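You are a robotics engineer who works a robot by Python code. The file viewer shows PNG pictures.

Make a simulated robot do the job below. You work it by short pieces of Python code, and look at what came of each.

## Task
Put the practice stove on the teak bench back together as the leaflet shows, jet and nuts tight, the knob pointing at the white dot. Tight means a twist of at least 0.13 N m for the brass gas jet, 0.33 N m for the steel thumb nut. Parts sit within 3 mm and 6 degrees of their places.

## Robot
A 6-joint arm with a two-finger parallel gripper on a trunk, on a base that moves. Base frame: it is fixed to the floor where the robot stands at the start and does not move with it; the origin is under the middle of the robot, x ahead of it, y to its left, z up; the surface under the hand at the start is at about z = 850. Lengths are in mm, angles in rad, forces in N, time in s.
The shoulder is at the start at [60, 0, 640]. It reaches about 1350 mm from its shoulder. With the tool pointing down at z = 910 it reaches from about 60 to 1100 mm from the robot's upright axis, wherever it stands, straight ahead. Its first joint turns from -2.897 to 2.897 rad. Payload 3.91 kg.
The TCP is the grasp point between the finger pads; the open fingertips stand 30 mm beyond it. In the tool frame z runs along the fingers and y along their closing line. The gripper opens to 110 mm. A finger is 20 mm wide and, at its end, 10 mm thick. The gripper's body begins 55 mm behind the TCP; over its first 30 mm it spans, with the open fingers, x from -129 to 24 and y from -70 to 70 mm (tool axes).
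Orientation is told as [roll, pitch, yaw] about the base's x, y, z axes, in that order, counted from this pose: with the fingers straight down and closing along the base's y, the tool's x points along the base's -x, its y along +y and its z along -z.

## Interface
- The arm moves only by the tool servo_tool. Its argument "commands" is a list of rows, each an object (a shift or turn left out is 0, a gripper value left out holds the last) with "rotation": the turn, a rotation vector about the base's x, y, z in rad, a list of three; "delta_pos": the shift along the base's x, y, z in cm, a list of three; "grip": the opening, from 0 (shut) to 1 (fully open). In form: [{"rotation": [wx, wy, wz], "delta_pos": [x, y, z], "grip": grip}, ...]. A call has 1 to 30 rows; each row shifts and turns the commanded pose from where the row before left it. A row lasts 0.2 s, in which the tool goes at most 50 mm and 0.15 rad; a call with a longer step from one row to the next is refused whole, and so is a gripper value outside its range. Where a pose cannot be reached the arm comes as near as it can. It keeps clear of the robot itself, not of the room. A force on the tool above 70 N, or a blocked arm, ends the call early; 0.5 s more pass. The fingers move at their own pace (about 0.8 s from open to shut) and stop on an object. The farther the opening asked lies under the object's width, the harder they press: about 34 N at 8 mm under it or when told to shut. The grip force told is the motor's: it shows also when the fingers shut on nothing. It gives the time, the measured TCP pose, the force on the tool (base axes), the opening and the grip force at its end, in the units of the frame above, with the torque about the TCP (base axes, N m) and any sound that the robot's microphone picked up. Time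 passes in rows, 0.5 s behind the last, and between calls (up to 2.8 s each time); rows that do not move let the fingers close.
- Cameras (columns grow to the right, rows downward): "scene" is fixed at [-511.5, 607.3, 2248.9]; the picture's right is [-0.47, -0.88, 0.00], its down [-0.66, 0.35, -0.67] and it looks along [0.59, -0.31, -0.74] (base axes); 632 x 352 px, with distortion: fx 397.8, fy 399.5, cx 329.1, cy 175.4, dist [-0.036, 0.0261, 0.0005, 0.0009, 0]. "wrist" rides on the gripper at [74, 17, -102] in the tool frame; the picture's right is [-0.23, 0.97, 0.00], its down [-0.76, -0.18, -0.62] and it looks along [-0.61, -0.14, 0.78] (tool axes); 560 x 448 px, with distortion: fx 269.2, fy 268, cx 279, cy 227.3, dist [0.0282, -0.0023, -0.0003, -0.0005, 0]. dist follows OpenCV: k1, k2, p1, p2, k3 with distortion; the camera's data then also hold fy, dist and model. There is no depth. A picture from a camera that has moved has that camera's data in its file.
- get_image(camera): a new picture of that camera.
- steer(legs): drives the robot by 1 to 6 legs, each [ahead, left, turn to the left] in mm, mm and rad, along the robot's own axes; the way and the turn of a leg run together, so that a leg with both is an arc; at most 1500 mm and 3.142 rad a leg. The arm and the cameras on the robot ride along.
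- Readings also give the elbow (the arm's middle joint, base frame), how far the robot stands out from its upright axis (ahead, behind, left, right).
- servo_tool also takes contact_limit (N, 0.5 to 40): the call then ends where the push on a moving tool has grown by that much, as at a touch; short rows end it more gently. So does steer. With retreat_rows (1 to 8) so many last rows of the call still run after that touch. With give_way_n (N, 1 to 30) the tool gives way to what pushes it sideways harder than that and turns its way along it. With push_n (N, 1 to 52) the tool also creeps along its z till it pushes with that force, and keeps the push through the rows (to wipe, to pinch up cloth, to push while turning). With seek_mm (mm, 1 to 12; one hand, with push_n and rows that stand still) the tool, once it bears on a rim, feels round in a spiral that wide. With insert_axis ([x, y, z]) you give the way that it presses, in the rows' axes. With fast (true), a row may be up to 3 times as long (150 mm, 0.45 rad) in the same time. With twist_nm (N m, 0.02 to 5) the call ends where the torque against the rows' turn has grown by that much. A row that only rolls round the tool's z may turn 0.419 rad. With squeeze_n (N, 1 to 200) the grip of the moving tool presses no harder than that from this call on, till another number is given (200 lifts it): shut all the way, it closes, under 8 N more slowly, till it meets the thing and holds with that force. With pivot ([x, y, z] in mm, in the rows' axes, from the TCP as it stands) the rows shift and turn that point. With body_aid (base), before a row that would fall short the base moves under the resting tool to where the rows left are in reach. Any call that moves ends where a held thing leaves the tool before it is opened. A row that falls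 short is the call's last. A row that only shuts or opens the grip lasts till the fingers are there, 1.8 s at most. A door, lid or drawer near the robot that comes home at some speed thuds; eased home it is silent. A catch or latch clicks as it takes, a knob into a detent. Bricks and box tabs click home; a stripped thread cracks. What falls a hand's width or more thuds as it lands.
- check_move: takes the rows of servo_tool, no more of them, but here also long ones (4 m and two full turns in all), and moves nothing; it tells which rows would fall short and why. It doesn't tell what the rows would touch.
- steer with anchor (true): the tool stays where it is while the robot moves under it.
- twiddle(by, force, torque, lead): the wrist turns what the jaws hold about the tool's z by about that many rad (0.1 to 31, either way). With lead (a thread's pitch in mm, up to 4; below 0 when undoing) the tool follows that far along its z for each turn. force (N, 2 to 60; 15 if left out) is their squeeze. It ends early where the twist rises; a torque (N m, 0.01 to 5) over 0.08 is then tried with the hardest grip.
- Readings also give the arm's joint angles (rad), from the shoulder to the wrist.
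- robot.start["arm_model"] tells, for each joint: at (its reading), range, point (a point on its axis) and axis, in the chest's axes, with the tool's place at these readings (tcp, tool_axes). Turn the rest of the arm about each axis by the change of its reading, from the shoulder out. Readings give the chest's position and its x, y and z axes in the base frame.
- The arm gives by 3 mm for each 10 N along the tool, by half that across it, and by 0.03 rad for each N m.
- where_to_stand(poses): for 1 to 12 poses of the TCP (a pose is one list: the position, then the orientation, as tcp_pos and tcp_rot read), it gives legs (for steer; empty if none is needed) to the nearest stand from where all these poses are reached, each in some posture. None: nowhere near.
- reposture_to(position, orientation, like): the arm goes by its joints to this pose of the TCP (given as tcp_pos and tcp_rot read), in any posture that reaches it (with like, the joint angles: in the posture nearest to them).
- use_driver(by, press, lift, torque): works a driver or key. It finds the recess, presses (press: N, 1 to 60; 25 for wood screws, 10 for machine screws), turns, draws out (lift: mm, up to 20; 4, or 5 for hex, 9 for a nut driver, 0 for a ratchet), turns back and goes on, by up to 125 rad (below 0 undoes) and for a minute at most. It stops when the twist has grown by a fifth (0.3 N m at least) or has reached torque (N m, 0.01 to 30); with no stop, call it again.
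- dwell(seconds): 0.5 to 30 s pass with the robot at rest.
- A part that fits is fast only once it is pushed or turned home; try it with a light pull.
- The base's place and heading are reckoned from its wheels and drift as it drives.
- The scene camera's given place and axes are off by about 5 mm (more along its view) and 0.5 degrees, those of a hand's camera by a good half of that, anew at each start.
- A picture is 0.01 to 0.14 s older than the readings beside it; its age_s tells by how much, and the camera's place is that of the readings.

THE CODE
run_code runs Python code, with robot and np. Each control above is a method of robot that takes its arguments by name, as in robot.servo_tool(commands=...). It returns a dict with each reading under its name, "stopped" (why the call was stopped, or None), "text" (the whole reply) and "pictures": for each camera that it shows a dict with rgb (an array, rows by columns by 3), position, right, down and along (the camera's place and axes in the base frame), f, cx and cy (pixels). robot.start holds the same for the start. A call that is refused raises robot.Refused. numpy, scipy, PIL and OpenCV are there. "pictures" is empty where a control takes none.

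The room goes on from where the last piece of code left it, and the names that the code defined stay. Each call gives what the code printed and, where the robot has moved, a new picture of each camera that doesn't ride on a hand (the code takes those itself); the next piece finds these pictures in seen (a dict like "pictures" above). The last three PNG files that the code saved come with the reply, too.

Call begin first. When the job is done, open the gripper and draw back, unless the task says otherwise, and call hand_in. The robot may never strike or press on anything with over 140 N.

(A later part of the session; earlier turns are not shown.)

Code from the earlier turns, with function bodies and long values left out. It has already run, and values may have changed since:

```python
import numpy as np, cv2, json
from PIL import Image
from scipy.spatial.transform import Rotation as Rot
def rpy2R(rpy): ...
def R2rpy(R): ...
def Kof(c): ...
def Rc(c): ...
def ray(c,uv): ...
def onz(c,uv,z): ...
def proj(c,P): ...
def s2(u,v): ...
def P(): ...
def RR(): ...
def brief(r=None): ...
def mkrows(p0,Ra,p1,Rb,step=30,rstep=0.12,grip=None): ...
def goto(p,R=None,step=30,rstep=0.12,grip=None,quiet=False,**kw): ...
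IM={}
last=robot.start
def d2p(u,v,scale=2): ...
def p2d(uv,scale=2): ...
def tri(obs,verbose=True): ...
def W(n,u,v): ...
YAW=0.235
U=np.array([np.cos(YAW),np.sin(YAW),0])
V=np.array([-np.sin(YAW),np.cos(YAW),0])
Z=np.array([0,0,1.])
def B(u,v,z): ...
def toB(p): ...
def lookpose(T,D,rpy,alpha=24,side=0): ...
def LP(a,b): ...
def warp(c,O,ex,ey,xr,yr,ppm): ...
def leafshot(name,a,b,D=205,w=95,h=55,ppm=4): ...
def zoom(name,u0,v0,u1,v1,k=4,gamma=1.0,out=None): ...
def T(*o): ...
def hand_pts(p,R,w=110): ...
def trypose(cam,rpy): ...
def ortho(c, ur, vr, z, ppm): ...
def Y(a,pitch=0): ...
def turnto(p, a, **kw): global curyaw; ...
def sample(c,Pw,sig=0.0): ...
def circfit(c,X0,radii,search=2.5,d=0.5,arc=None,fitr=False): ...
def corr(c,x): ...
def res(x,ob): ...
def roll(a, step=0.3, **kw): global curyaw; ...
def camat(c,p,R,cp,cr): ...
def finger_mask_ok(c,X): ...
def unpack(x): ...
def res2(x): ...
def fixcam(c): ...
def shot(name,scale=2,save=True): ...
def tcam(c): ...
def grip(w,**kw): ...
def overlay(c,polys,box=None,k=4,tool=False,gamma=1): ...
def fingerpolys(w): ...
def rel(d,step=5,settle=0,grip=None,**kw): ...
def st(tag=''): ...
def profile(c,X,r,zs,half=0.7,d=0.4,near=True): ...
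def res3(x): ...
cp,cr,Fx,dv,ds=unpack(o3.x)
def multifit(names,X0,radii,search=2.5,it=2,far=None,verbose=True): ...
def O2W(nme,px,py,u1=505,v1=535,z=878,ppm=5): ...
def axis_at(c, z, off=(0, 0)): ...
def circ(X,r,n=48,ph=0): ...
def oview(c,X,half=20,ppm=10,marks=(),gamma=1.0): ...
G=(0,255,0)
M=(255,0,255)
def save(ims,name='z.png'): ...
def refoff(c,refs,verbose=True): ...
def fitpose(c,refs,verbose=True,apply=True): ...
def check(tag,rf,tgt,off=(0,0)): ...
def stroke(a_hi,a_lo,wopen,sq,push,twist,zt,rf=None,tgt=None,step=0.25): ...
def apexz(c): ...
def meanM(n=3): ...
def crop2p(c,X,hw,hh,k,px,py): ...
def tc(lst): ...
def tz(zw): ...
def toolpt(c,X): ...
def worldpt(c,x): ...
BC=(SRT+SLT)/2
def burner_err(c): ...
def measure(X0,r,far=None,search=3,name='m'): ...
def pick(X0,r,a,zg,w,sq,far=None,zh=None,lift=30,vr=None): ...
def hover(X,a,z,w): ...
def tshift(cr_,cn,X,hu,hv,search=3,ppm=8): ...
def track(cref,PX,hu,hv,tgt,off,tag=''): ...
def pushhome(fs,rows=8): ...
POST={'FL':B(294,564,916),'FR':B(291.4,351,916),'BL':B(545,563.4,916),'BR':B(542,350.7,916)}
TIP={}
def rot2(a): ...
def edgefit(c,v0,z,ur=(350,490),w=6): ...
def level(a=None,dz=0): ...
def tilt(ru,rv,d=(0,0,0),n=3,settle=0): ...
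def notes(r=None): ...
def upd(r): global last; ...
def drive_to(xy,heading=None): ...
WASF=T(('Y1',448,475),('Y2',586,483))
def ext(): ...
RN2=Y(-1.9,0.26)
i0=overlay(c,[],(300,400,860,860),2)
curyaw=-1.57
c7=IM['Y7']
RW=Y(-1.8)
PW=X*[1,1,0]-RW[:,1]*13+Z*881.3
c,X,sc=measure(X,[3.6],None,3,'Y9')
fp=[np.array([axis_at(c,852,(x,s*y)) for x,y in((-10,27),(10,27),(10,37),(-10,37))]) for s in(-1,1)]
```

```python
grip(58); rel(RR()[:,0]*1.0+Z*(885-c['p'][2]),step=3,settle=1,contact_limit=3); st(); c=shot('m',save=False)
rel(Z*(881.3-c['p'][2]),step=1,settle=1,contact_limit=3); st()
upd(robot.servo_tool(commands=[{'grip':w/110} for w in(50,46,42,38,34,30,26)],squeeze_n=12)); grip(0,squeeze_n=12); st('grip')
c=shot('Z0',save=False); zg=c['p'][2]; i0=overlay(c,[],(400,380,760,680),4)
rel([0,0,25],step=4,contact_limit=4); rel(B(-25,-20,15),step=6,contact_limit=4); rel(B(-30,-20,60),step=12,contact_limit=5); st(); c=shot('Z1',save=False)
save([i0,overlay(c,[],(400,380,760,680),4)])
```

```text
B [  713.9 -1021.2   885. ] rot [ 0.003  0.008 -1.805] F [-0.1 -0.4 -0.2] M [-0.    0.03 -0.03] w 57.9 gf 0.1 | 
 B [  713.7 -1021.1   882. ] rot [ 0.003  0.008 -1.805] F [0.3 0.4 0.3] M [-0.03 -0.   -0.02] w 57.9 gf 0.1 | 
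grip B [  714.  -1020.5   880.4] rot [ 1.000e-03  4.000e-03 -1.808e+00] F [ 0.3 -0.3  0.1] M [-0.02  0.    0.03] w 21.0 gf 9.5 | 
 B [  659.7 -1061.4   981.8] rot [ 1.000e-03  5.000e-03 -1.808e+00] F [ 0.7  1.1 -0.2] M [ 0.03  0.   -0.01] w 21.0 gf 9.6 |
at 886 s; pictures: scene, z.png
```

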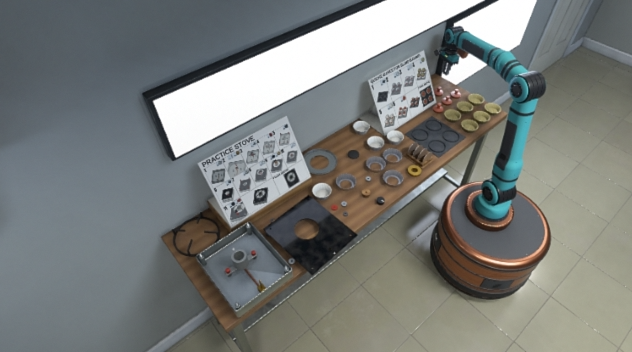

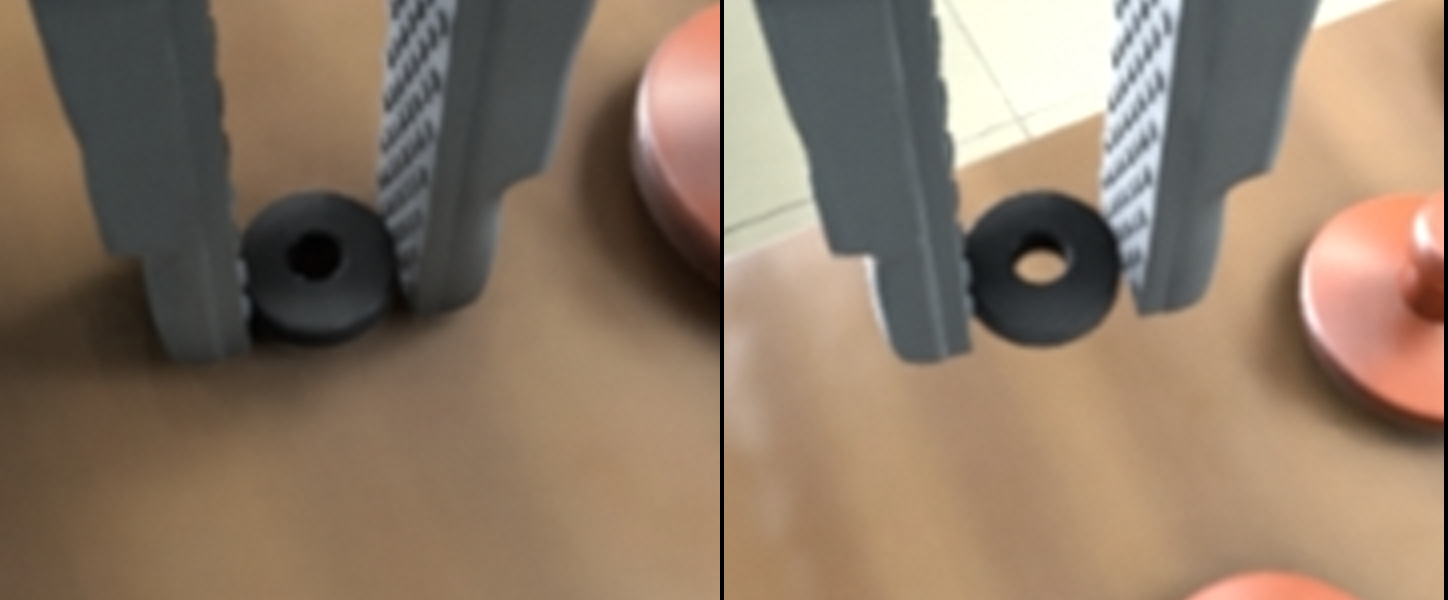

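```python
goto(B(500,-1060,1080),Y(-1.8),step=20,quiet=True); turnto(B(400,-840,1120),0); grip(0,squeeze_n=16); st(); print(last['stands out'])
drive_to(B(-35,-837,0),YAW); drive_to(B(-35,150,0),YAW); st()
c=shot('Z2')
```

```text
B [ 403.1 -840.6 1122.5] rot [ 0.004 -0.001  0.004] F [ 0.1  0.1 -0.2] M [ 0.02  0.05 -0.01] w 21.0 gf 16.2 | 
[543.0, 305.0, 305.0, 305.0]
[156.9, -822.3, 0.233] None
[-71.5, 126.5, 0.229] None
 B [ 372.7  136.7 1120.3] rot [ 0.006 -0.003 -0.006] F [ 0.3  0.7 -0.1] M [0.01 0.01 0.01] w 21.0 gf 16.8 |
at 899 s; pictures: scene, Z2.png
```

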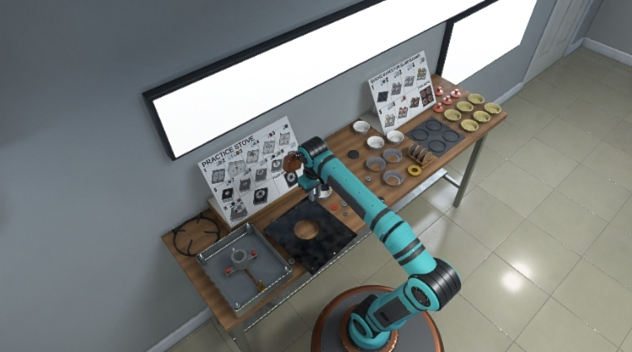

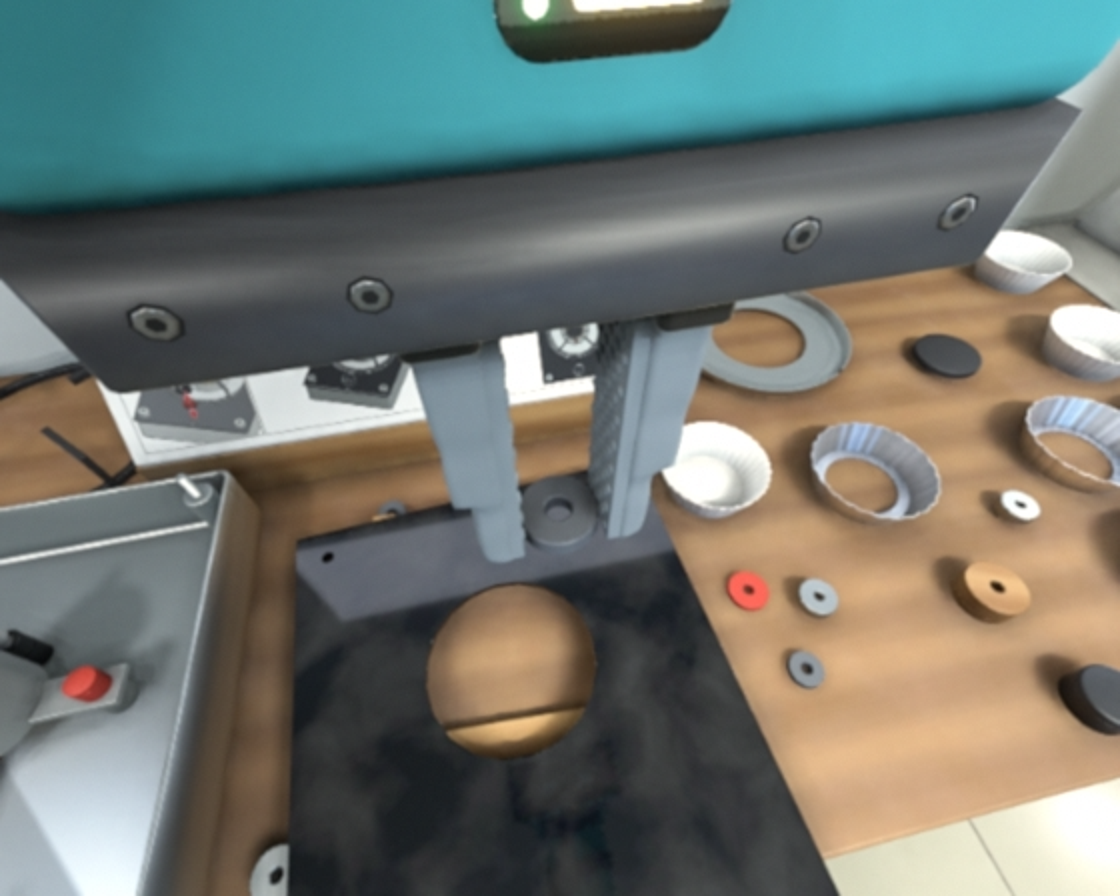

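```python
print('rw',toB(onz(c,d2p(748,589),854.3)-Fx[0]).round(1),'gw',toB(onz(c,d2p(806,667),855.2)-Fx[1]).round(1),'BR tip',toB(onz(c,d2p(184,481),936.8)-TIP['BR']).round(1))
ZPOST=915.7;ZTIP=936.9
for k in POST: POST[k]=(POST[k]+TIP[k])/2*[1,1,0]+Z*ZPOST
NEW={k:[] for k in POST}; ims=[]
for k,a,du in(('BR',1.57,-20),('BL',1.57,-10),('FL',1.57,0),('FR',1.57,0),('FR',-1.57,0),('FL',-1.57,0),('BL',-1.57,-10),('BR',-1.57,-20)):
    if abs(a-curyaw)>0.1: turnto(B(400,toB(POST[k])[1],1040),a)
    turnto(POST[k]*[1,1,0]+U*du+Z*1005,a); upd(robot.dwell(seconds=0.5)); c,X,sc=measure(POST[k],[8.9],None,7,f'N{k}{int(a>0)}'); NEW[k].append(X); print(k,a,toB(X-POST[k]).round(2),round(sc,1)); ims.append(oview(c,X,20,6,marks=[(circ(X,8.9),M)]))
save(ims)
```

```text
rw [ 0.8 -2.3 -0.1] gw [ 1.3 -1.6 -0.1] BR tip [-0.2 -8.1  0.6]
BR 1.57 [ 5.49 -4.46  0.  ] 7.1
BL 1.57 [ 7.05 -4.11  0.  ] 7.9
FL 1.57 [ 7.53 -2.15  0.  ] 10.1
FR 1.57 [ 5.25 -1.55  0.  ] 7.9
FR -1.57 [ 5.89 -1.66  0.  ] 9.6
FL -1.57 [ 7.84 -1.25  0.  ] 9.2
BL -1.57 [ 6.93 -4.29  0.  ] 8.6
BR -1.57 [ 5.49 -3.32  0.  ] 8.4
at 929 s; pictures: scene, z.png
```

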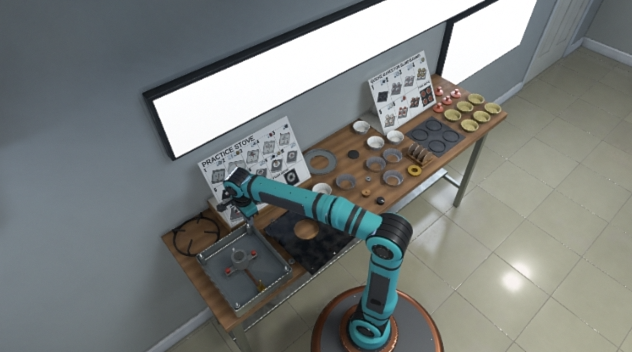

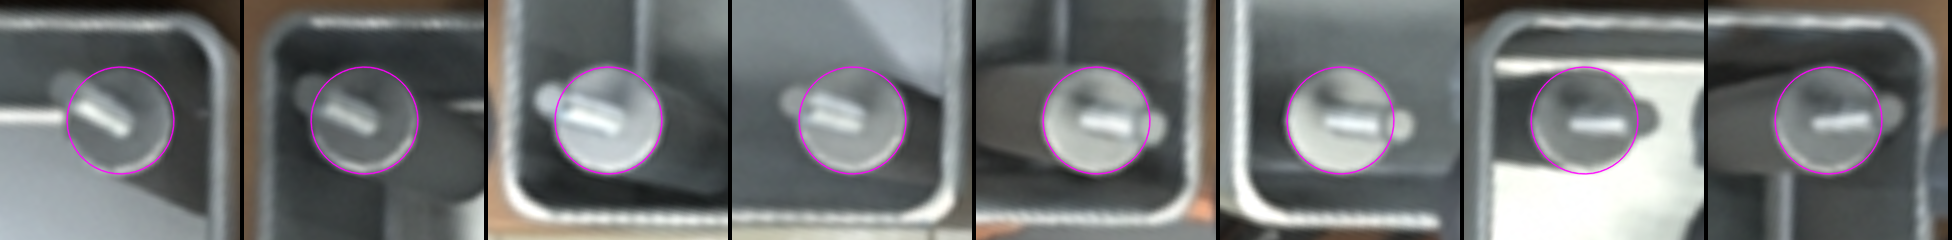

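```python
old=np.array([POST[k][:2] for k in POST]); new=np.array([np.mean(NEW[k],0)[:2] for k in POST])
mo,mn=old.mean(0),new.mean(0); a_,b_=old-mo,new-mn; dth=np.arctan2((a_[:,0]*b_[:,1]-a_[:,1]*b_[:,0]).sum(),(a_*b_).sum())
def T2(X): return rot2(dth)@(X-np.r_[mo,0])+np.r_[mn,0]
print(dth,[(T2(POST[k])[:2]-np.mean(NEW[k],0)[:2]).round(2) for k in POST])
for k in POST: POST[k]=T2(POST[k])
BC=T2(BC); STEM=T2(B(303.2,458,944.6)); RWX=T2(Fx[0]); GWX=T2(Fx[1]); PANA=dth-0.0037
def inhand(c,x,r,far=None):
    X=worldpt(c,x); arc=None
    if far: v=X-c['position'];a0=np.arctan2(v[1],v[0]);arc=(a0-far,a0+far)
    X,sc=circfit(c,X,r,2,arc=arc); return toolpt(c,X),sc
def align_post(k,a,x,zbot,ztop=ZTIP,ref=None,r=[8.9],zh=None):
    # hover, measure, come down to 4 mm over the stud tip; x: hole in tool frame, zbot: tool z of the part's underside
    T0=POST[k] if ref is None else ref
    zh=zh or T0[2]+zbot+45
    if abs(a-curyaw)>0.1: turnto(B(400,toB(T0)[1],1040),a)
    turnto(T0*[1,1,0]+Z*max(P()[2],zh),a); goto(T0*[1,1,0]+Z*zh,Y(a),step=15,quiet=True); rel([0,0,0])
    cref,X,sc=measure(T0,r,None,2.5); e=axis_at(cref,ztop,x[:2])-X*[1,1,0]-Z*ztop; print(' hover off',toB(X-T0)[:2].round(2),'sc %.1f'%sc,'err',toB(e)[:2].round(2))
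    X=T0+0.7*(X-T0); tg=X*[1,1,0]+Z*ztop; e=axis_at(cref,ztop,x[:2])-tg
    s_=-np.sign(a); PX=X+V*s_*13
    ims=[oview(cref,X,25,8,marks=[(circ(X,r[-1]),M),(axis_at(cref,X[2],x[:2]),G)])]
    rel(-e+Z*(ztop+zbot+11-cref['p'][2]),step=4,settle=1); c,e=track(cref,PX,22,8,tg,x[:2])
    rel(-e*0.7+Z*(ztop+zbot+4-c['p'][2]),step=3,settle=1); c,e=track(cref,PX,22,8,tg,x[:2])
    if np.linalg.norm(e)>0.7: rel(-e*0.7+Z*-1.5,settle=1); c,e=track(cref,PX,22,8,tg,x[:2])
    ims.append(overlay(c,[],(450,430,670,630),4)); return c,e,ims
c=shot('m',save=False); xw,sc=inhand(c,np.array([0,0,25.6]),[3.65]); print(xw.round(2),sc)
c,e,ims=align_post('BR',np.pi/2,xw,30.6); save(ims)
```

```text
-0.009026432530463521 [array([-0.27, -0.07]), array([-0.07, -0.11]), array([0.35, 0.28]), array([-0.01, -0.1 ])]
[ 0.07 -0.23 25.6 ] 5.294388842348004
 hover off [ 0.17 -0.  ] sc 7.5 err [ 1.92 -0.38]
    err [-0.3  0.8] match 0.94 z 980.1
    err [0.44 0.83] match 0.91 z 969.6
    err [0.01 0.06] match 0.91 z 968.2
at 941 s; pictures: scene, z.png
```

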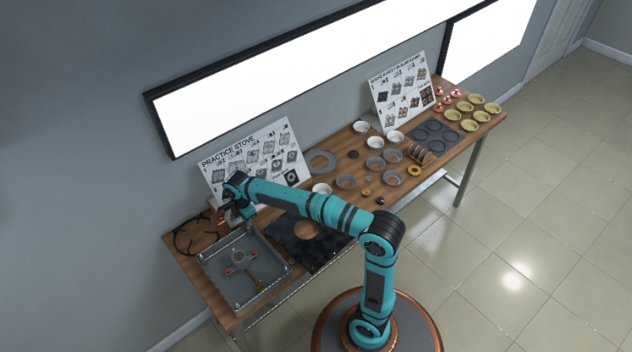

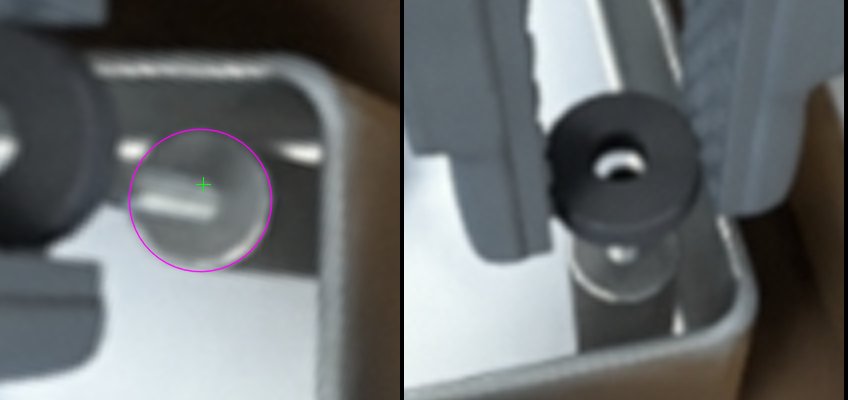

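```python
def drop_washer(zend,wopen=31):
    rel(Z*(zend-c['p'][2]),step=1.0,contact_limit=2.5); st('down'); cc=shot('m',save=False); print('  z',cc['p'][2].round(1)); i1=overlay(cc,[],(450,430,670,630),4)
    if cc['p'][2]>zend+3: return [i1],False
    grip(wopen); rel([0,0,50],step=8); cc=shot('m',save=False); return [i1,overlay(cc,[],(450,470,670,670),4)],True
ims,ok=drop_washer(947.0); print(ok); save(ims)
```

```text
down B [549.8 346.6 961.2] rot [-0.002  0.002  1.572] F [0.6 0.3 0. ] M [-0.02  0.    0.01] w 20.8 gf 16.5 | stopped in row 9: the force on the tool changed by as much as was aske
  z 961.5
False
at 943 s; pictures: scene, z.png
```

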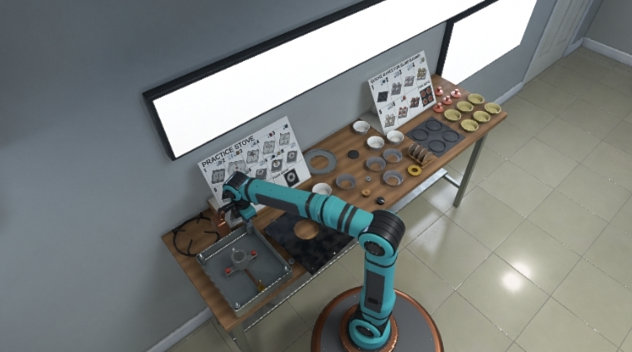

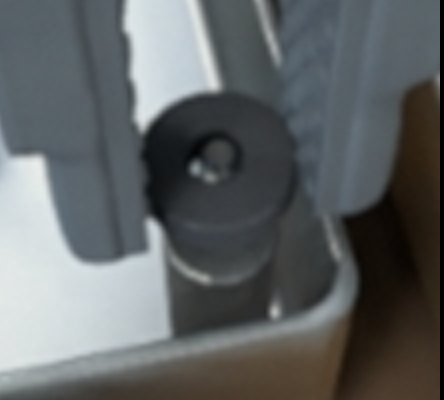

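```python
def drop_washer(zend,wopen=31,d=(0,0,0)):
    cc=shot('m',save=False)
    for it in range(3):
        rel(Z*(zend-cc['p'][2])+(np.asarray(d) if it==0 else 0),step=1.0,contact_limit=4); st('down'); cc=shot('m',save=False); print('  z',cc['p'][2].round(1))
        if cc['p'][2]<zend+2 or cc['p'][2]>zend+17 or last['force'][2]>2.5: break
    i1=overlay(cc,[],(450,430,670,630),4)
    if cc['p'][2]>zend+3: return [i1],False
    grip(wopen); rel([0,0,50],step=8); cc=shot('m',save=False); return [i1,overlay(cc,[],(450,470,670,670),4)],True
ims,ok=drop_washer(947.0,d=B(0.5,0,0)); print(ok); save(ims)
```

```text
down B [549.4 345.8 946.9] rot [0.    0.002 1.572] F [-0.1  0.8 -0.3] M [-0.01 -0.01 -0.02] w 20.8 gf 16.8 | 
  z 947.2
True
at 949 s; pictures: scene, z.png
```

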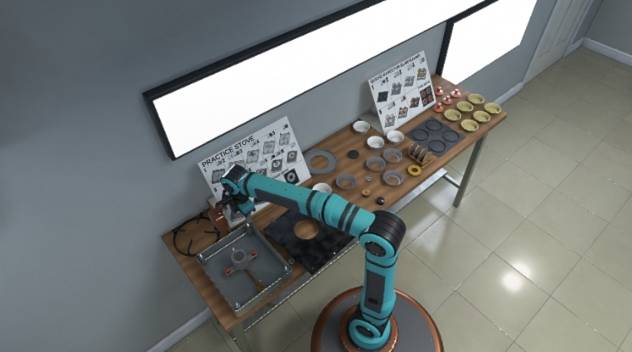

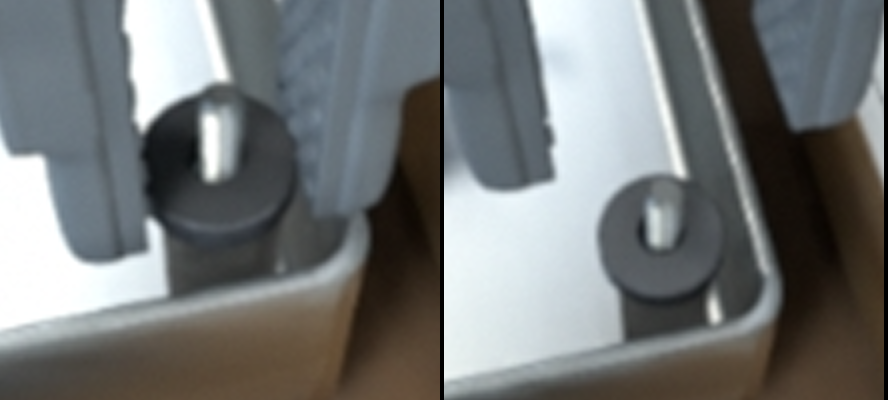

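```python
rel([0,0,40],step=20)
xw,z0=pick(GWX,[3.65],np.pi/2,881.3,31,14,zh=905,vr=11); i0=np.array(Image.open('z.png'))
rel([0,0,130],step=30)
c,e,ims=align_post('FR',np.pi/2,xw,z0-850.2); 
if np.linalg.norm(e)<1.0:
    im2,ok=drop_washer(ZPOST+z0-850.2+0.6); print(ok); ims+=im2
save(ims,'z2.png')
```

```text
hover err [ 0.48 -0.11] sc 8.8
low err [-0.35  0.75] sc 8.3
at B [364.8 -21.6 881.6] rot [ 2.000e-03 -1.000e-03  1.566e+00] F [-0.1  0.2  0.5] M [0.01 0.03 0.04] w 30.8 gf 0.0 | 
grip B [364.6 -21.4 881.8] rot [-1.000e-03  2.000e-03  1.568e+00] F [ 0.4 -0.9 -0.7] M [ 0.01 -0.02  0.01] w 19.6 gf 13.2 | 
in hand [-1.02 -0.05 26.16] z 881.48
lift B [364.2 -21.3 912.4] rot [-1.000e-03  2.000e-03  1.568e+00] F [ 0.2 -0.8 -1.3] M [-0.01  0.    0.04] w 19.6 gf 13.5 | 
in hand [-0.93 -0.15 26.16] sc 7.2
 hover off [-0.34 -0.6 ] sc 8.3 err [1.23 0.09]
    err [-0.48  0.71] match 0.95 z 979.7
    err [0.07 0.17] match 0.92 z 972.5
down B [296.7 348.3 948.3] rot [ 3.000e-03 -1.000e-03  1.575e+00] F [1.5 0.1 1.6] M [ 0.03 -0.06  0.  ] w 19.6 gf 13.7 | 
  z 948.4
True
at 976 s; pictures: scene, z.png, z2.png
```

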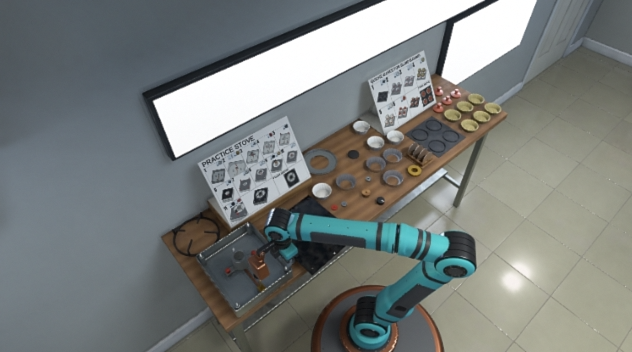

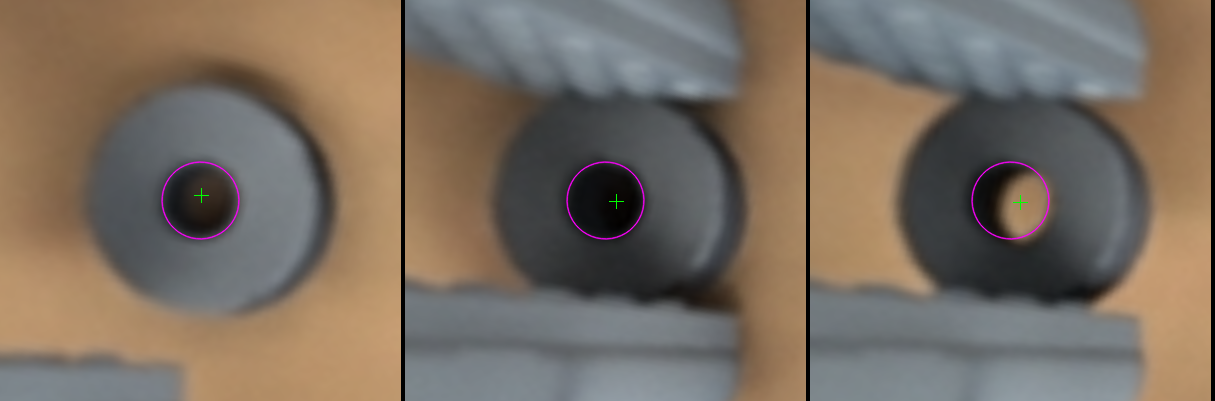

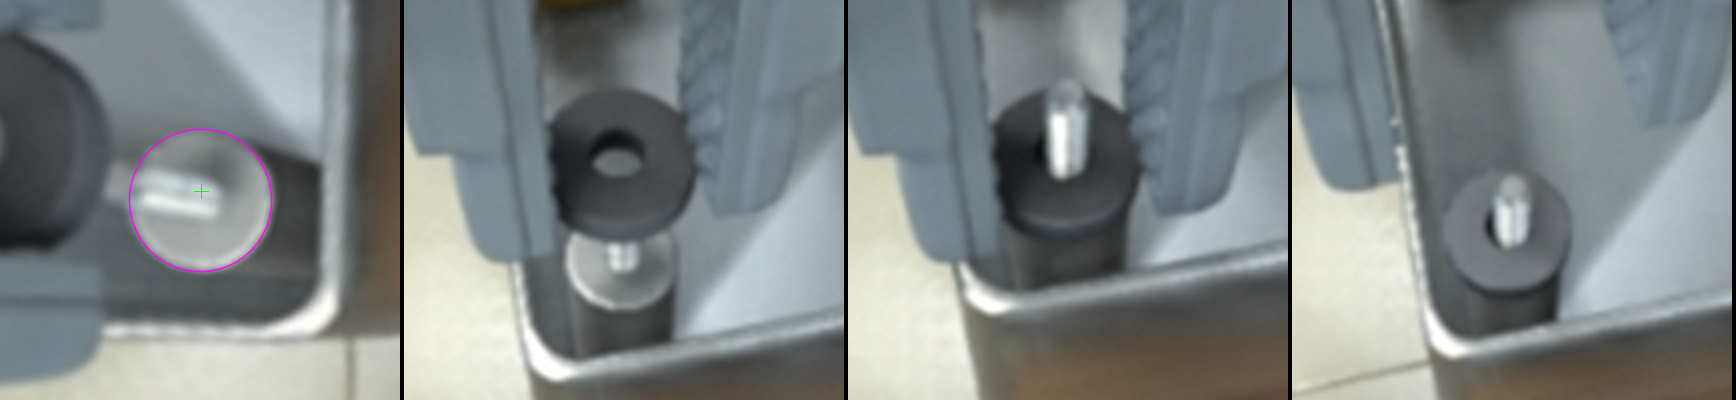

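```python
rel([0,0,50],step=20); turnto(B(420,200,1080),0,grip=1.0); goto(B(400,200,1090),Y(0,0.15),quiet=True); upd(robot.dwell(seconds=0.5)); c=shot('X3')
goto(B(290,170,1090),Y(0,0.15),quiet=True); upd(robot.dwell(seconds=0.5)); c=shot('X4')
```

```text
at 983 s; pictures: scene, X3.png, X4.png
```

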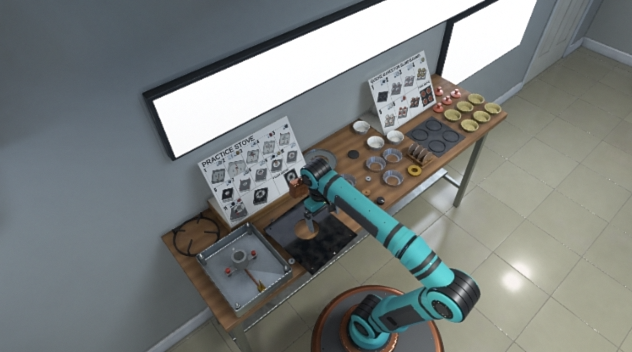

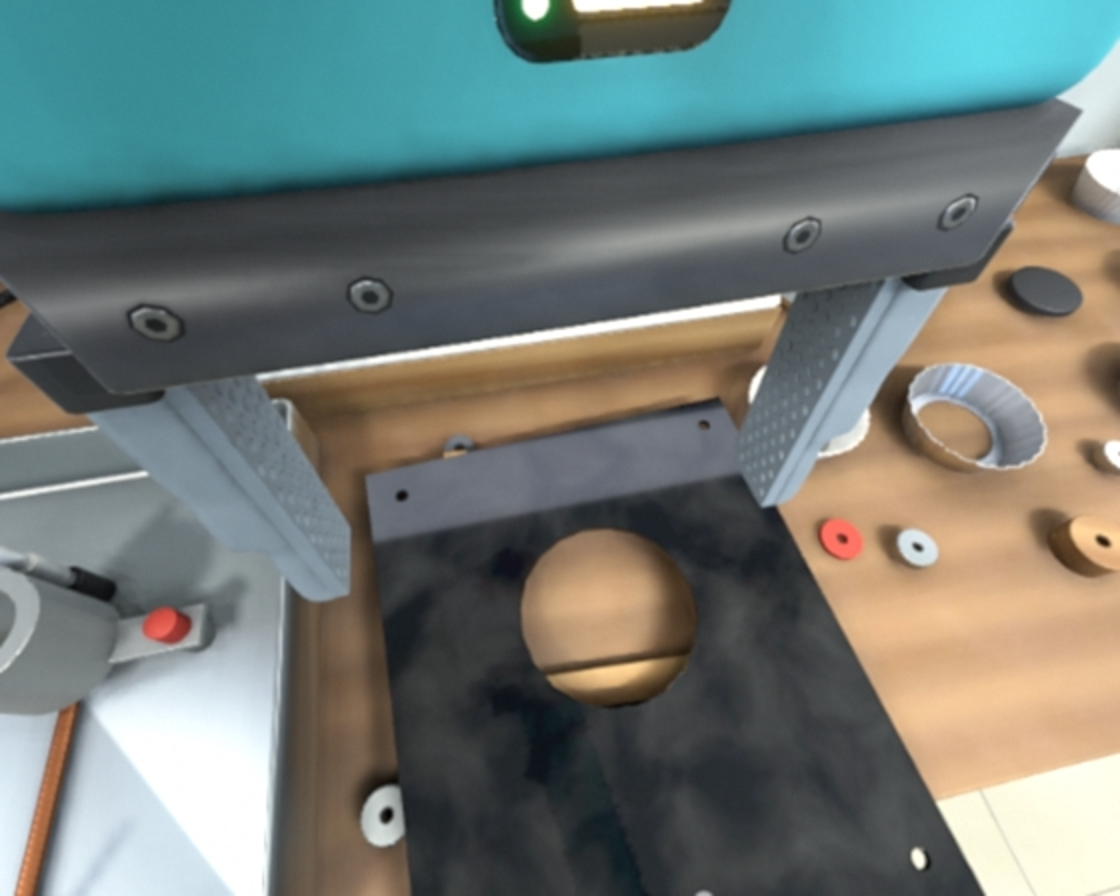

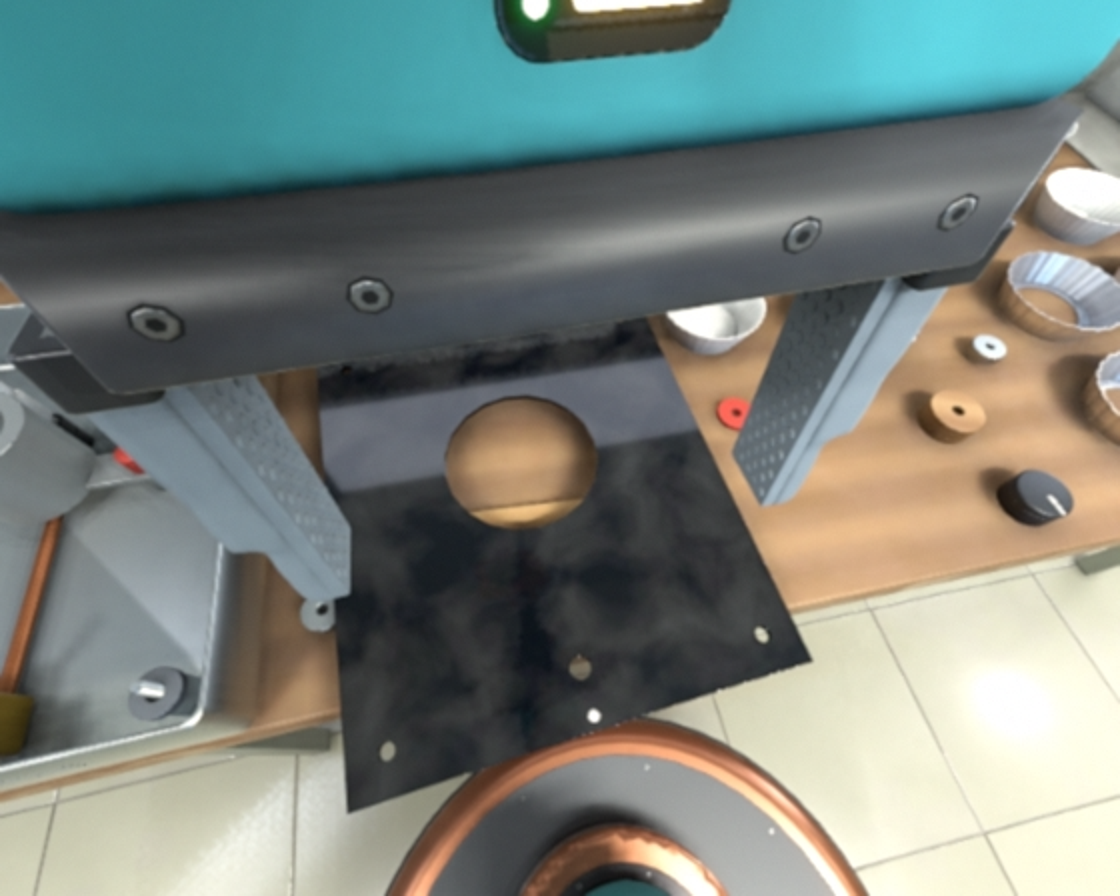

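```python
MODEL=dict(BL=(127.1,107.1),BR=(127.1,-107.1),FL=(-127.1,107.1),FR=(-127.1,-107.1))
def fit2d(mod,obs):
    a=np.array([mod[k] for k in obs]); b=np.array([toB(obs[k])[:2] for k in obs]); ma,mb=a.mean(0),b.mean(0); a0,b0=a-ma,b-mb
    th=np.arctan2((a0[:,0]*b0[:,1]-a0[:,1]*b0[:,0]).sum(),(a0*b0).sum()); R2=rot2(th)[:2,:2]; cen=mb-R2@ma
    print('centre',cen.round(2),'ang %.4f'%th,'res',(b-(a@R2.T+cen)).round(2).tolist()); return cen,th
ZP=877.3
ob={k:circfit(IM[n_],onz(IM[n_],d2p(u,v),ZP),[4],1.5)[0] for k,(n_,u,v) in dict(BL=('X3',402,495),BR=('X3',704,425),FL=('X4',388,750),FR=('X4',762,634)).items()}
cen,th=fit2d(MODEL,ob)
BIG=B(*cen,ZP)+rot2(th)@B(22.5,0,0); BIG=multifit(['X3','X4'],BIG,[51.5],search=3); print('hole in plate frame',toB(rot2(-th)@(BIG-B(*cen,0))).round(2))
for n_,p_ in dict(Lf1=(294,265),Lf2=(293,251),Lb=(508,257),Rb1=(505,110),Rb2=(505,97),WA=(539.6,239.2),WB=(498.6,292.6)).items(): print(n_,toB(T2(B(*p_,874))).round(1))
print('batten end now',toB(onz(IM['X3'],d2p(444,453),874)).round(1),toB(onz(IM['X3'],d2p(467,448),874)).round(1))
c1=IM['U1']; print('right batten left edge',[toB(T2(onz(c1,d2p(u,v),874))).round(1) for u,v in((912,337),(1117,578))])
```

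```text
centre [383.3  161.29] ang 0.0476 res [[-0.36, -0.14], [-0.76, 0.47], [0.89, -1.53], [0.23, 1.2]]
[404.46 162.67 878.66] r [50.7  51.46] [[-0.3, 0.9], [0.3, -0.9]]
hole in plate frame [2.1200e+01 3.7000e-01 8.7866e+02]
Lf1 [298.7 263.3 874. ]
Lf2 [297.6 249.3 874. ]
Lb [512.6 253.4 874. ]
Rb1 [508.3 106.4 874. ]
Rb2 [508.2  93.4 874. ]
WA [544.1 235.3 874. ]
WB [503.5 289.  874. ]
batten end now [532.4 244.  874. ] [533. 228. 874.]
right batten left edge [array([508.5, 106. , 874. ]), array([343.7, 115.9, 874. ])]
at 983 s; pictures: none, as the robot has not moved
```

```python
print('crossbar',toB(onz(IM['X3'],d2p(548,672),862)).round(1),toB(onz(IM['X3'],d2p(690,654),862)).round(1),'washer A',toB(onz(IM['X3'],d2p(459,447),855)).round(1))
BIG=BIG*[1,1,0]+Z*877.3; PA=th
def plate_measure(c,BIG,PA):
    X,sc=circfit(c,BIG,[51.5],2.5,arc=(YAW+PA+1.2,YAW+PA+5.2)); b=toB(X)
    pf,n_,sd=edgefit(c,lambda u:b[1]-127/np.cos(PA)+np.tan(PA)*(u-b[0]),X[2],(b[0]-70,b[0]+70))
    a=np.arctan(pf[0]); dist=(b[1]-np.polyval(pf,b[0]))*np.cos(a); print('  hole',b.round(2),'sc %.1f'%sc,'edge ang %.4f dist %.2f n %d sd %.2f'%(a,dist,n_,sd)); return X,a,dist
GP=BIG+rot2(PA)@B(-11,-87.1,0); hover(GP,PA,922,92); c=shot('T7',save=False); BIG,PA,dist=plate_measure(c,BIG,PA)
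GP=BIG+rot2(PA)@B(-11,-(dist+47.2)/2,0); e=(axis_at(c,877)-GP)*[1,1,0]; print(toB(e))
rel(-e+Z*(897.5-c['p'][2]),step=3,settle=1,contact_limit=4); st()
if not last['stopped']:
    grip(0,squeeze_n=200); upd(robot.dwell(seconds=0.5)); st('grip'); c=shot('T8',save=False)
    tilt(0.022,0,(0,0,6),n=4,settle=2); st('lift'); c=shot('T9',save=False); rel([0,0,10],step=2,settle=3); st('lift'); c=shot('T10',save=False); upd(robot.dwell(seconds=5)); st(); c=shot('T11',save=False)
    def toolview(keys):
        ims=[warp(tcam(IM[k]),np.array([0,0,20.0]),np.array([0,-1,0.]),np.array([-1,0,0.]),(-150,60),(-75,70),3.6) for k in keys]
        for im in ims:
            for x in range(0,im.shape[1],72): im[::6,x]=(0,255,0)
            for y in range(0,im.shape[0],72): im[y,::6]=(0,255,0)
        Image.fromarray(np.vstack([np.hstack(ims[:2]),np.hstack(ims[2:])])).save('z.png')
    toolview(('T8','T9','T10','T11'))
```

```text
crossbar [381.7 204.1 862. ] [372.6 120.3 862. ] washer A [546.3 234.3 855. ]
  hole [405.05 161.52 877.3 ] sc 5.5 edge ang 0.0471 dist 126.66 n 52 sd 0.09
[-1.51375532  1.19562774  0.        ]
 B [397.8  74.5 899.3] rot [-0.003  0.     0.048] F [-0.1 -0.3 -0.8] M [0.04 0.01 0.01] w 91.8 gf 0.1 | 
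grip B [398.   74.7 899.2] rot [-0.007  0.006  0.045] F [ 1.9 -0.5  0.4] M [ 0.14 -0.02 -0.09] w 78.5 gf 33.8 | 
lift B [398.8  74.2 901.7] rot [-0.008  0.002  0.046] F [ 0.  -0.3 -6.8] M [-0.72 -0.17 -0.01] w 78.5 gf 33.8 | 
lift B [398.6  74.3 915.9] rot [ 0.012 -0.002  0.048] F [-0.   0.4 -8.3] M [-0.75 -0.13 -0.03] w 78.5 gf 33.8 | 
 B [398.7  74.3 915.8] rot [0.012 0.    0.048] F [ 0.1  0.4 -9.2] M [-0.69 -0.14  0.03] w 78.5 gf 34.1 |
at 999 s; pictures: scene, z.png
```

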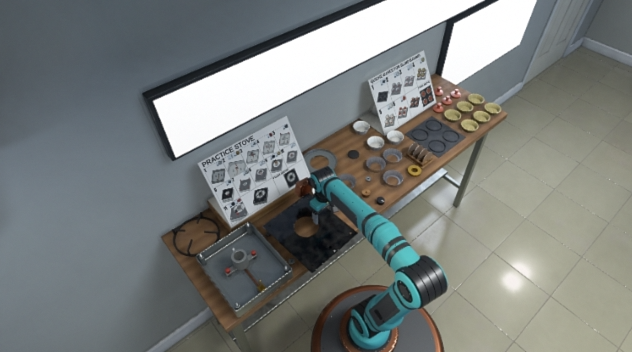

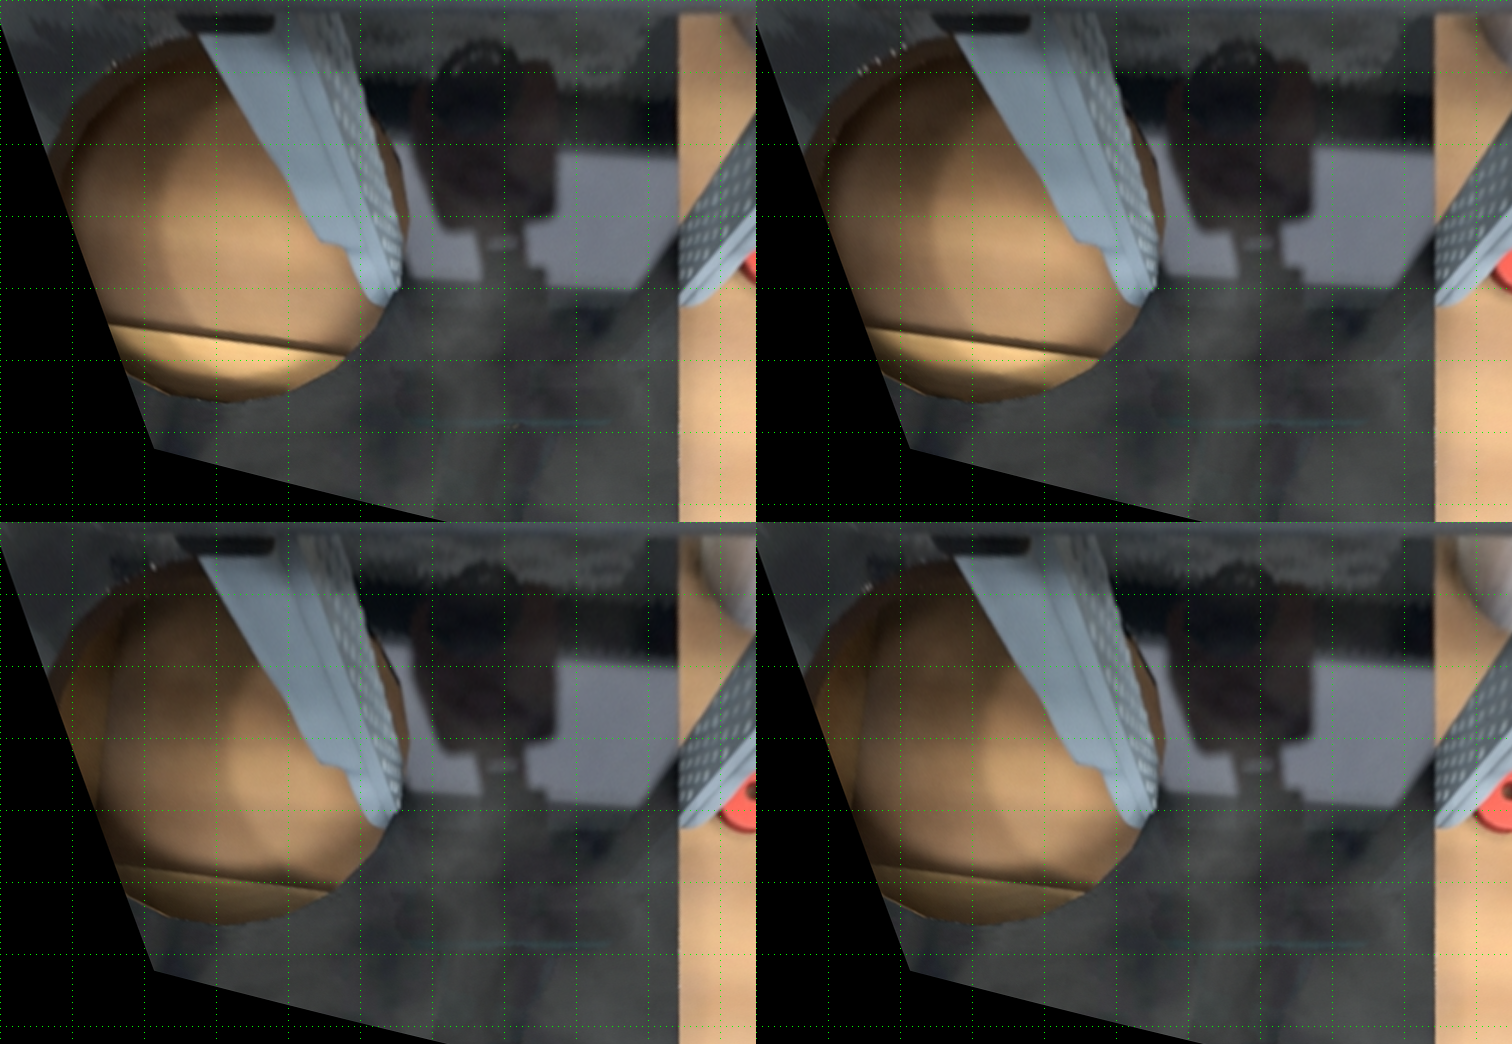

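```python
b=toB(P()); dA=0.2-(last['tcp_rot'][2]-YAW)
upd(robot.servo_tool(commands=[{'rotation':[0,0,dA/8],'delta_pos':(B(385.6-b[0],83.7-b[1],0)/80).tolist()}]*8+[{'delta_pos':[0,0,0]}])); curyaw=0.2; st()
r_=np.array(last['tcp_rot']); rv=Rot.from_matrix(Y(0.2)@RR().T).as_rotvec(); tilt((rv@U)*0.5,(rv@V)*0.5,(0,0,-5),settle=1); st(); c=shot('T12',save=False)
rel([0,0,-14],step=1,contact_limit=3); st()
for i in range(6):
    upd(robot.dwell(seconds=0.5)); f=last['mean force'][2]; st('F %.1f'%f)
    m=toB(np.array(last['moment']))
    if f>-1.5 and abs(m[0])<0.25: break
    tilt(np.clip(m[0]*0.015,-0.008,0.008),0,(0,0,-1.0 if f<-1.5 else 0),n=1,settle=1)
grip(88); st('open'); rel([0,0,60],step=6)
goto(B(450,250,1060),Y(0,0.2),grip=1.0,quiet=True); curyaw=0; upd(robot.dwell(seconds=0.5)); c=shot('X5')
```

```text
B [384.8  83.4 914.7] rot [0.012 0.001 0.198] F [ 0.1  0.1 -8.2] M [-0.69 -0.25 -0.02] w 78.5 gf 33.2 | 
 B [385.6  84.2 909.8] rot [0.013 0.    0.198] F [ 0.7 -0.2 -8.2] M [-0.67 -0.25 -0.01] w 78.5 gf 33.8 | 
 B [386.1  83.7 898.4] rot [0.013 0.    0.198] F [-0.7  0.2 -6.9] M [-0.65 -0.31 -0.02] w 78.5 gf 34.1 | stopped in row 14: the force on the tool changed by as much as was ask
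F -6.6 B [386.1  83.8 898.4] rot [0.013 0.    0.198] F [-0.2 -0.4 -7.3] M [-0.7  -0.26 -0.03] w 78.5 gf 33.8 | 
F -3.7 B [385.5  83.6 897.6] rot [-0.002  0.003  0.206] F [ 1.  -0.5 -3.9] M [-0.68 -0.41 -0.04] w 78.5 gf 33.8 | 
F -0.8 B [385.6  83.6 897.6] rot [0.    0.003 0.206] F [-2.   0.2 -0.9] M [-0.6  -0.22 -0.04] w 78.5 gf 33.7 | 
F -0.7 B [385.4  83.5 897.8] rot [-0.005  0.01   0.207] F [ 0.7  0.9 -2.2] M [-0.5  -0.1  -0.12] w 78.6 gf 33.7 | 
F -0.8 B [385.3  83.5 897.8] rot [-0.005  0.012  0.207] F [-0.1  0.5 -1.8] M [-0.56 -0.34  0.02] w 78.6 gf 33.8 | 
F -0.3 B [385.3  83.3 898.6] rot [-0.005  0.013  0.205] F [ 2.3 -0.2 -0.5] M [ 0.09 -0.13  0.13] w 78.8 gf 34.4 | 
open B [385.   83.3 898.8] rot [-0.006  0.013  0.206] F [0.2 0.1 0. ] M [ 0.02  0.01 -0.01] w 87.5 gf 0.0 |
at 1018 s; pictures: scene, X5.png
```

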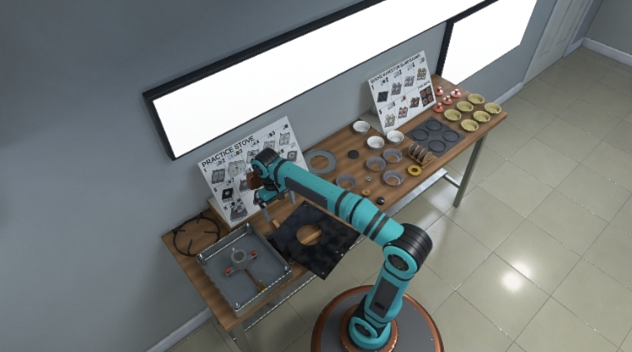

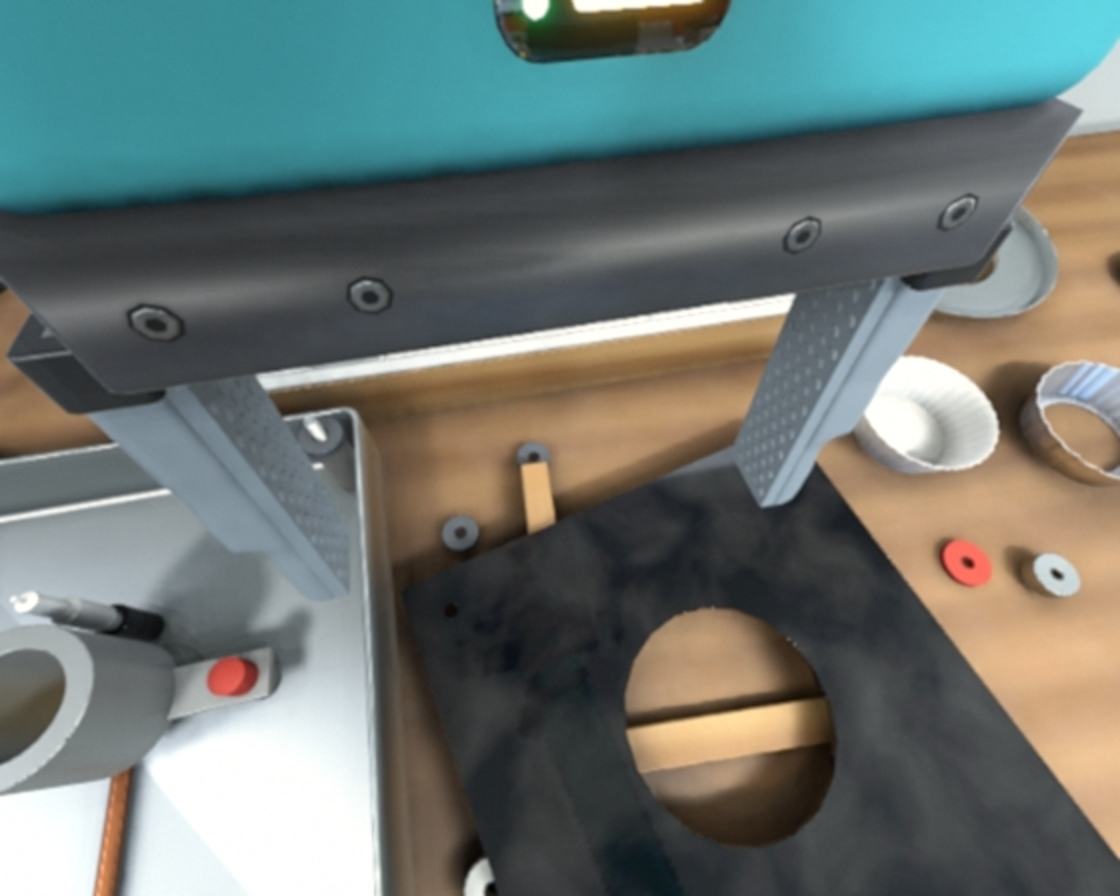

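```python
WB=circfit(c,onz(c,d2p(460,533),855.2),[3.65],2)[0]; WA=onz(c,d2p(533,457),855.2); print(toB(WB),toB(WA))
turnto(B(430,280,1050),np.pi,grip=29/110)
xw,z0=pick(WB,[3.65],np.pi,881.3,29,14,zh=925,vr=11,lift=70)
rel([0,0,90],step=30); turnto(B(430,400,1045),1.0); turnto(B(430,560,1045),-np.pi/2)
c,e,ims=align_post('BL',-np.pi/2,xw,z0-850.2); 
if np.linalg.norm(e)<1.0:
    im2,ok=drop_washer(ZPOST+z0-850.2+0.6); print(ok); ims+=im2
save(ims,'z2.png')
```

```text
[506.07559209 288.20627352 855.2       ] [546.38687485 234.53585359 855.2       ]
hover err [0.02 0.29] sc 9.5
low err [0.16 0.58] sc 11.1
at B [504.5 289.9 881.5] rot [ 0.     0.    -3.138] F [-0.4 -0.2  0.7] M [0.01 0.01 0.04] w 29.6 gf 0.2 | 
grip B [504.3 288.3 880.9] rot [-4.000e-03  3.000e-03 -3.139e+00] F [-0.2  0.   0.3] M [ 0.01 -0.    0.01] w 19.9 gf 12.6 | 
in hand [ 0.19 -0.13 26.19] z 881.39
lift B [502.7 288.8 950.9] rot [-5.000e-03  3.000e-03 -3.139e+00] F [ 0.2 -0.7  0.9] M [-0.01  0.   -0.03] w 19.9 gf 12.8 | 
in hand [ 0.22 -0.13 26.19] sc 8.0
 hover off [-0.38 -0.23] sc 9.2 err [-0.36 -0.51]
    err [0.46 0.22] match 0.98 z 978.2
    err [-0.24  0.53] match 0.97 z 972.5
down B [555.  560.2 952.8] rot [-1.000e-03 -9.000e-03 -1.572e+00] F [-1.9 -0.8 -1.9] M [-0.08 -0.    0.01] w 19.9 gf 13.0 | stopped in row 21: the force on the tool changed by as much as was ask
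  z 952.3
down B [554.5 560.2 949.2] rot [-1.000e-03 -9.000e-03 -1.572e+00] F [-1.2 -1.2  1.2] M [-0.07  0.02  0.01] w 19.9 gf 12.9 | 
  z 949.4
True
at 1058 s; pictures: scene, z.png, z2.png
```

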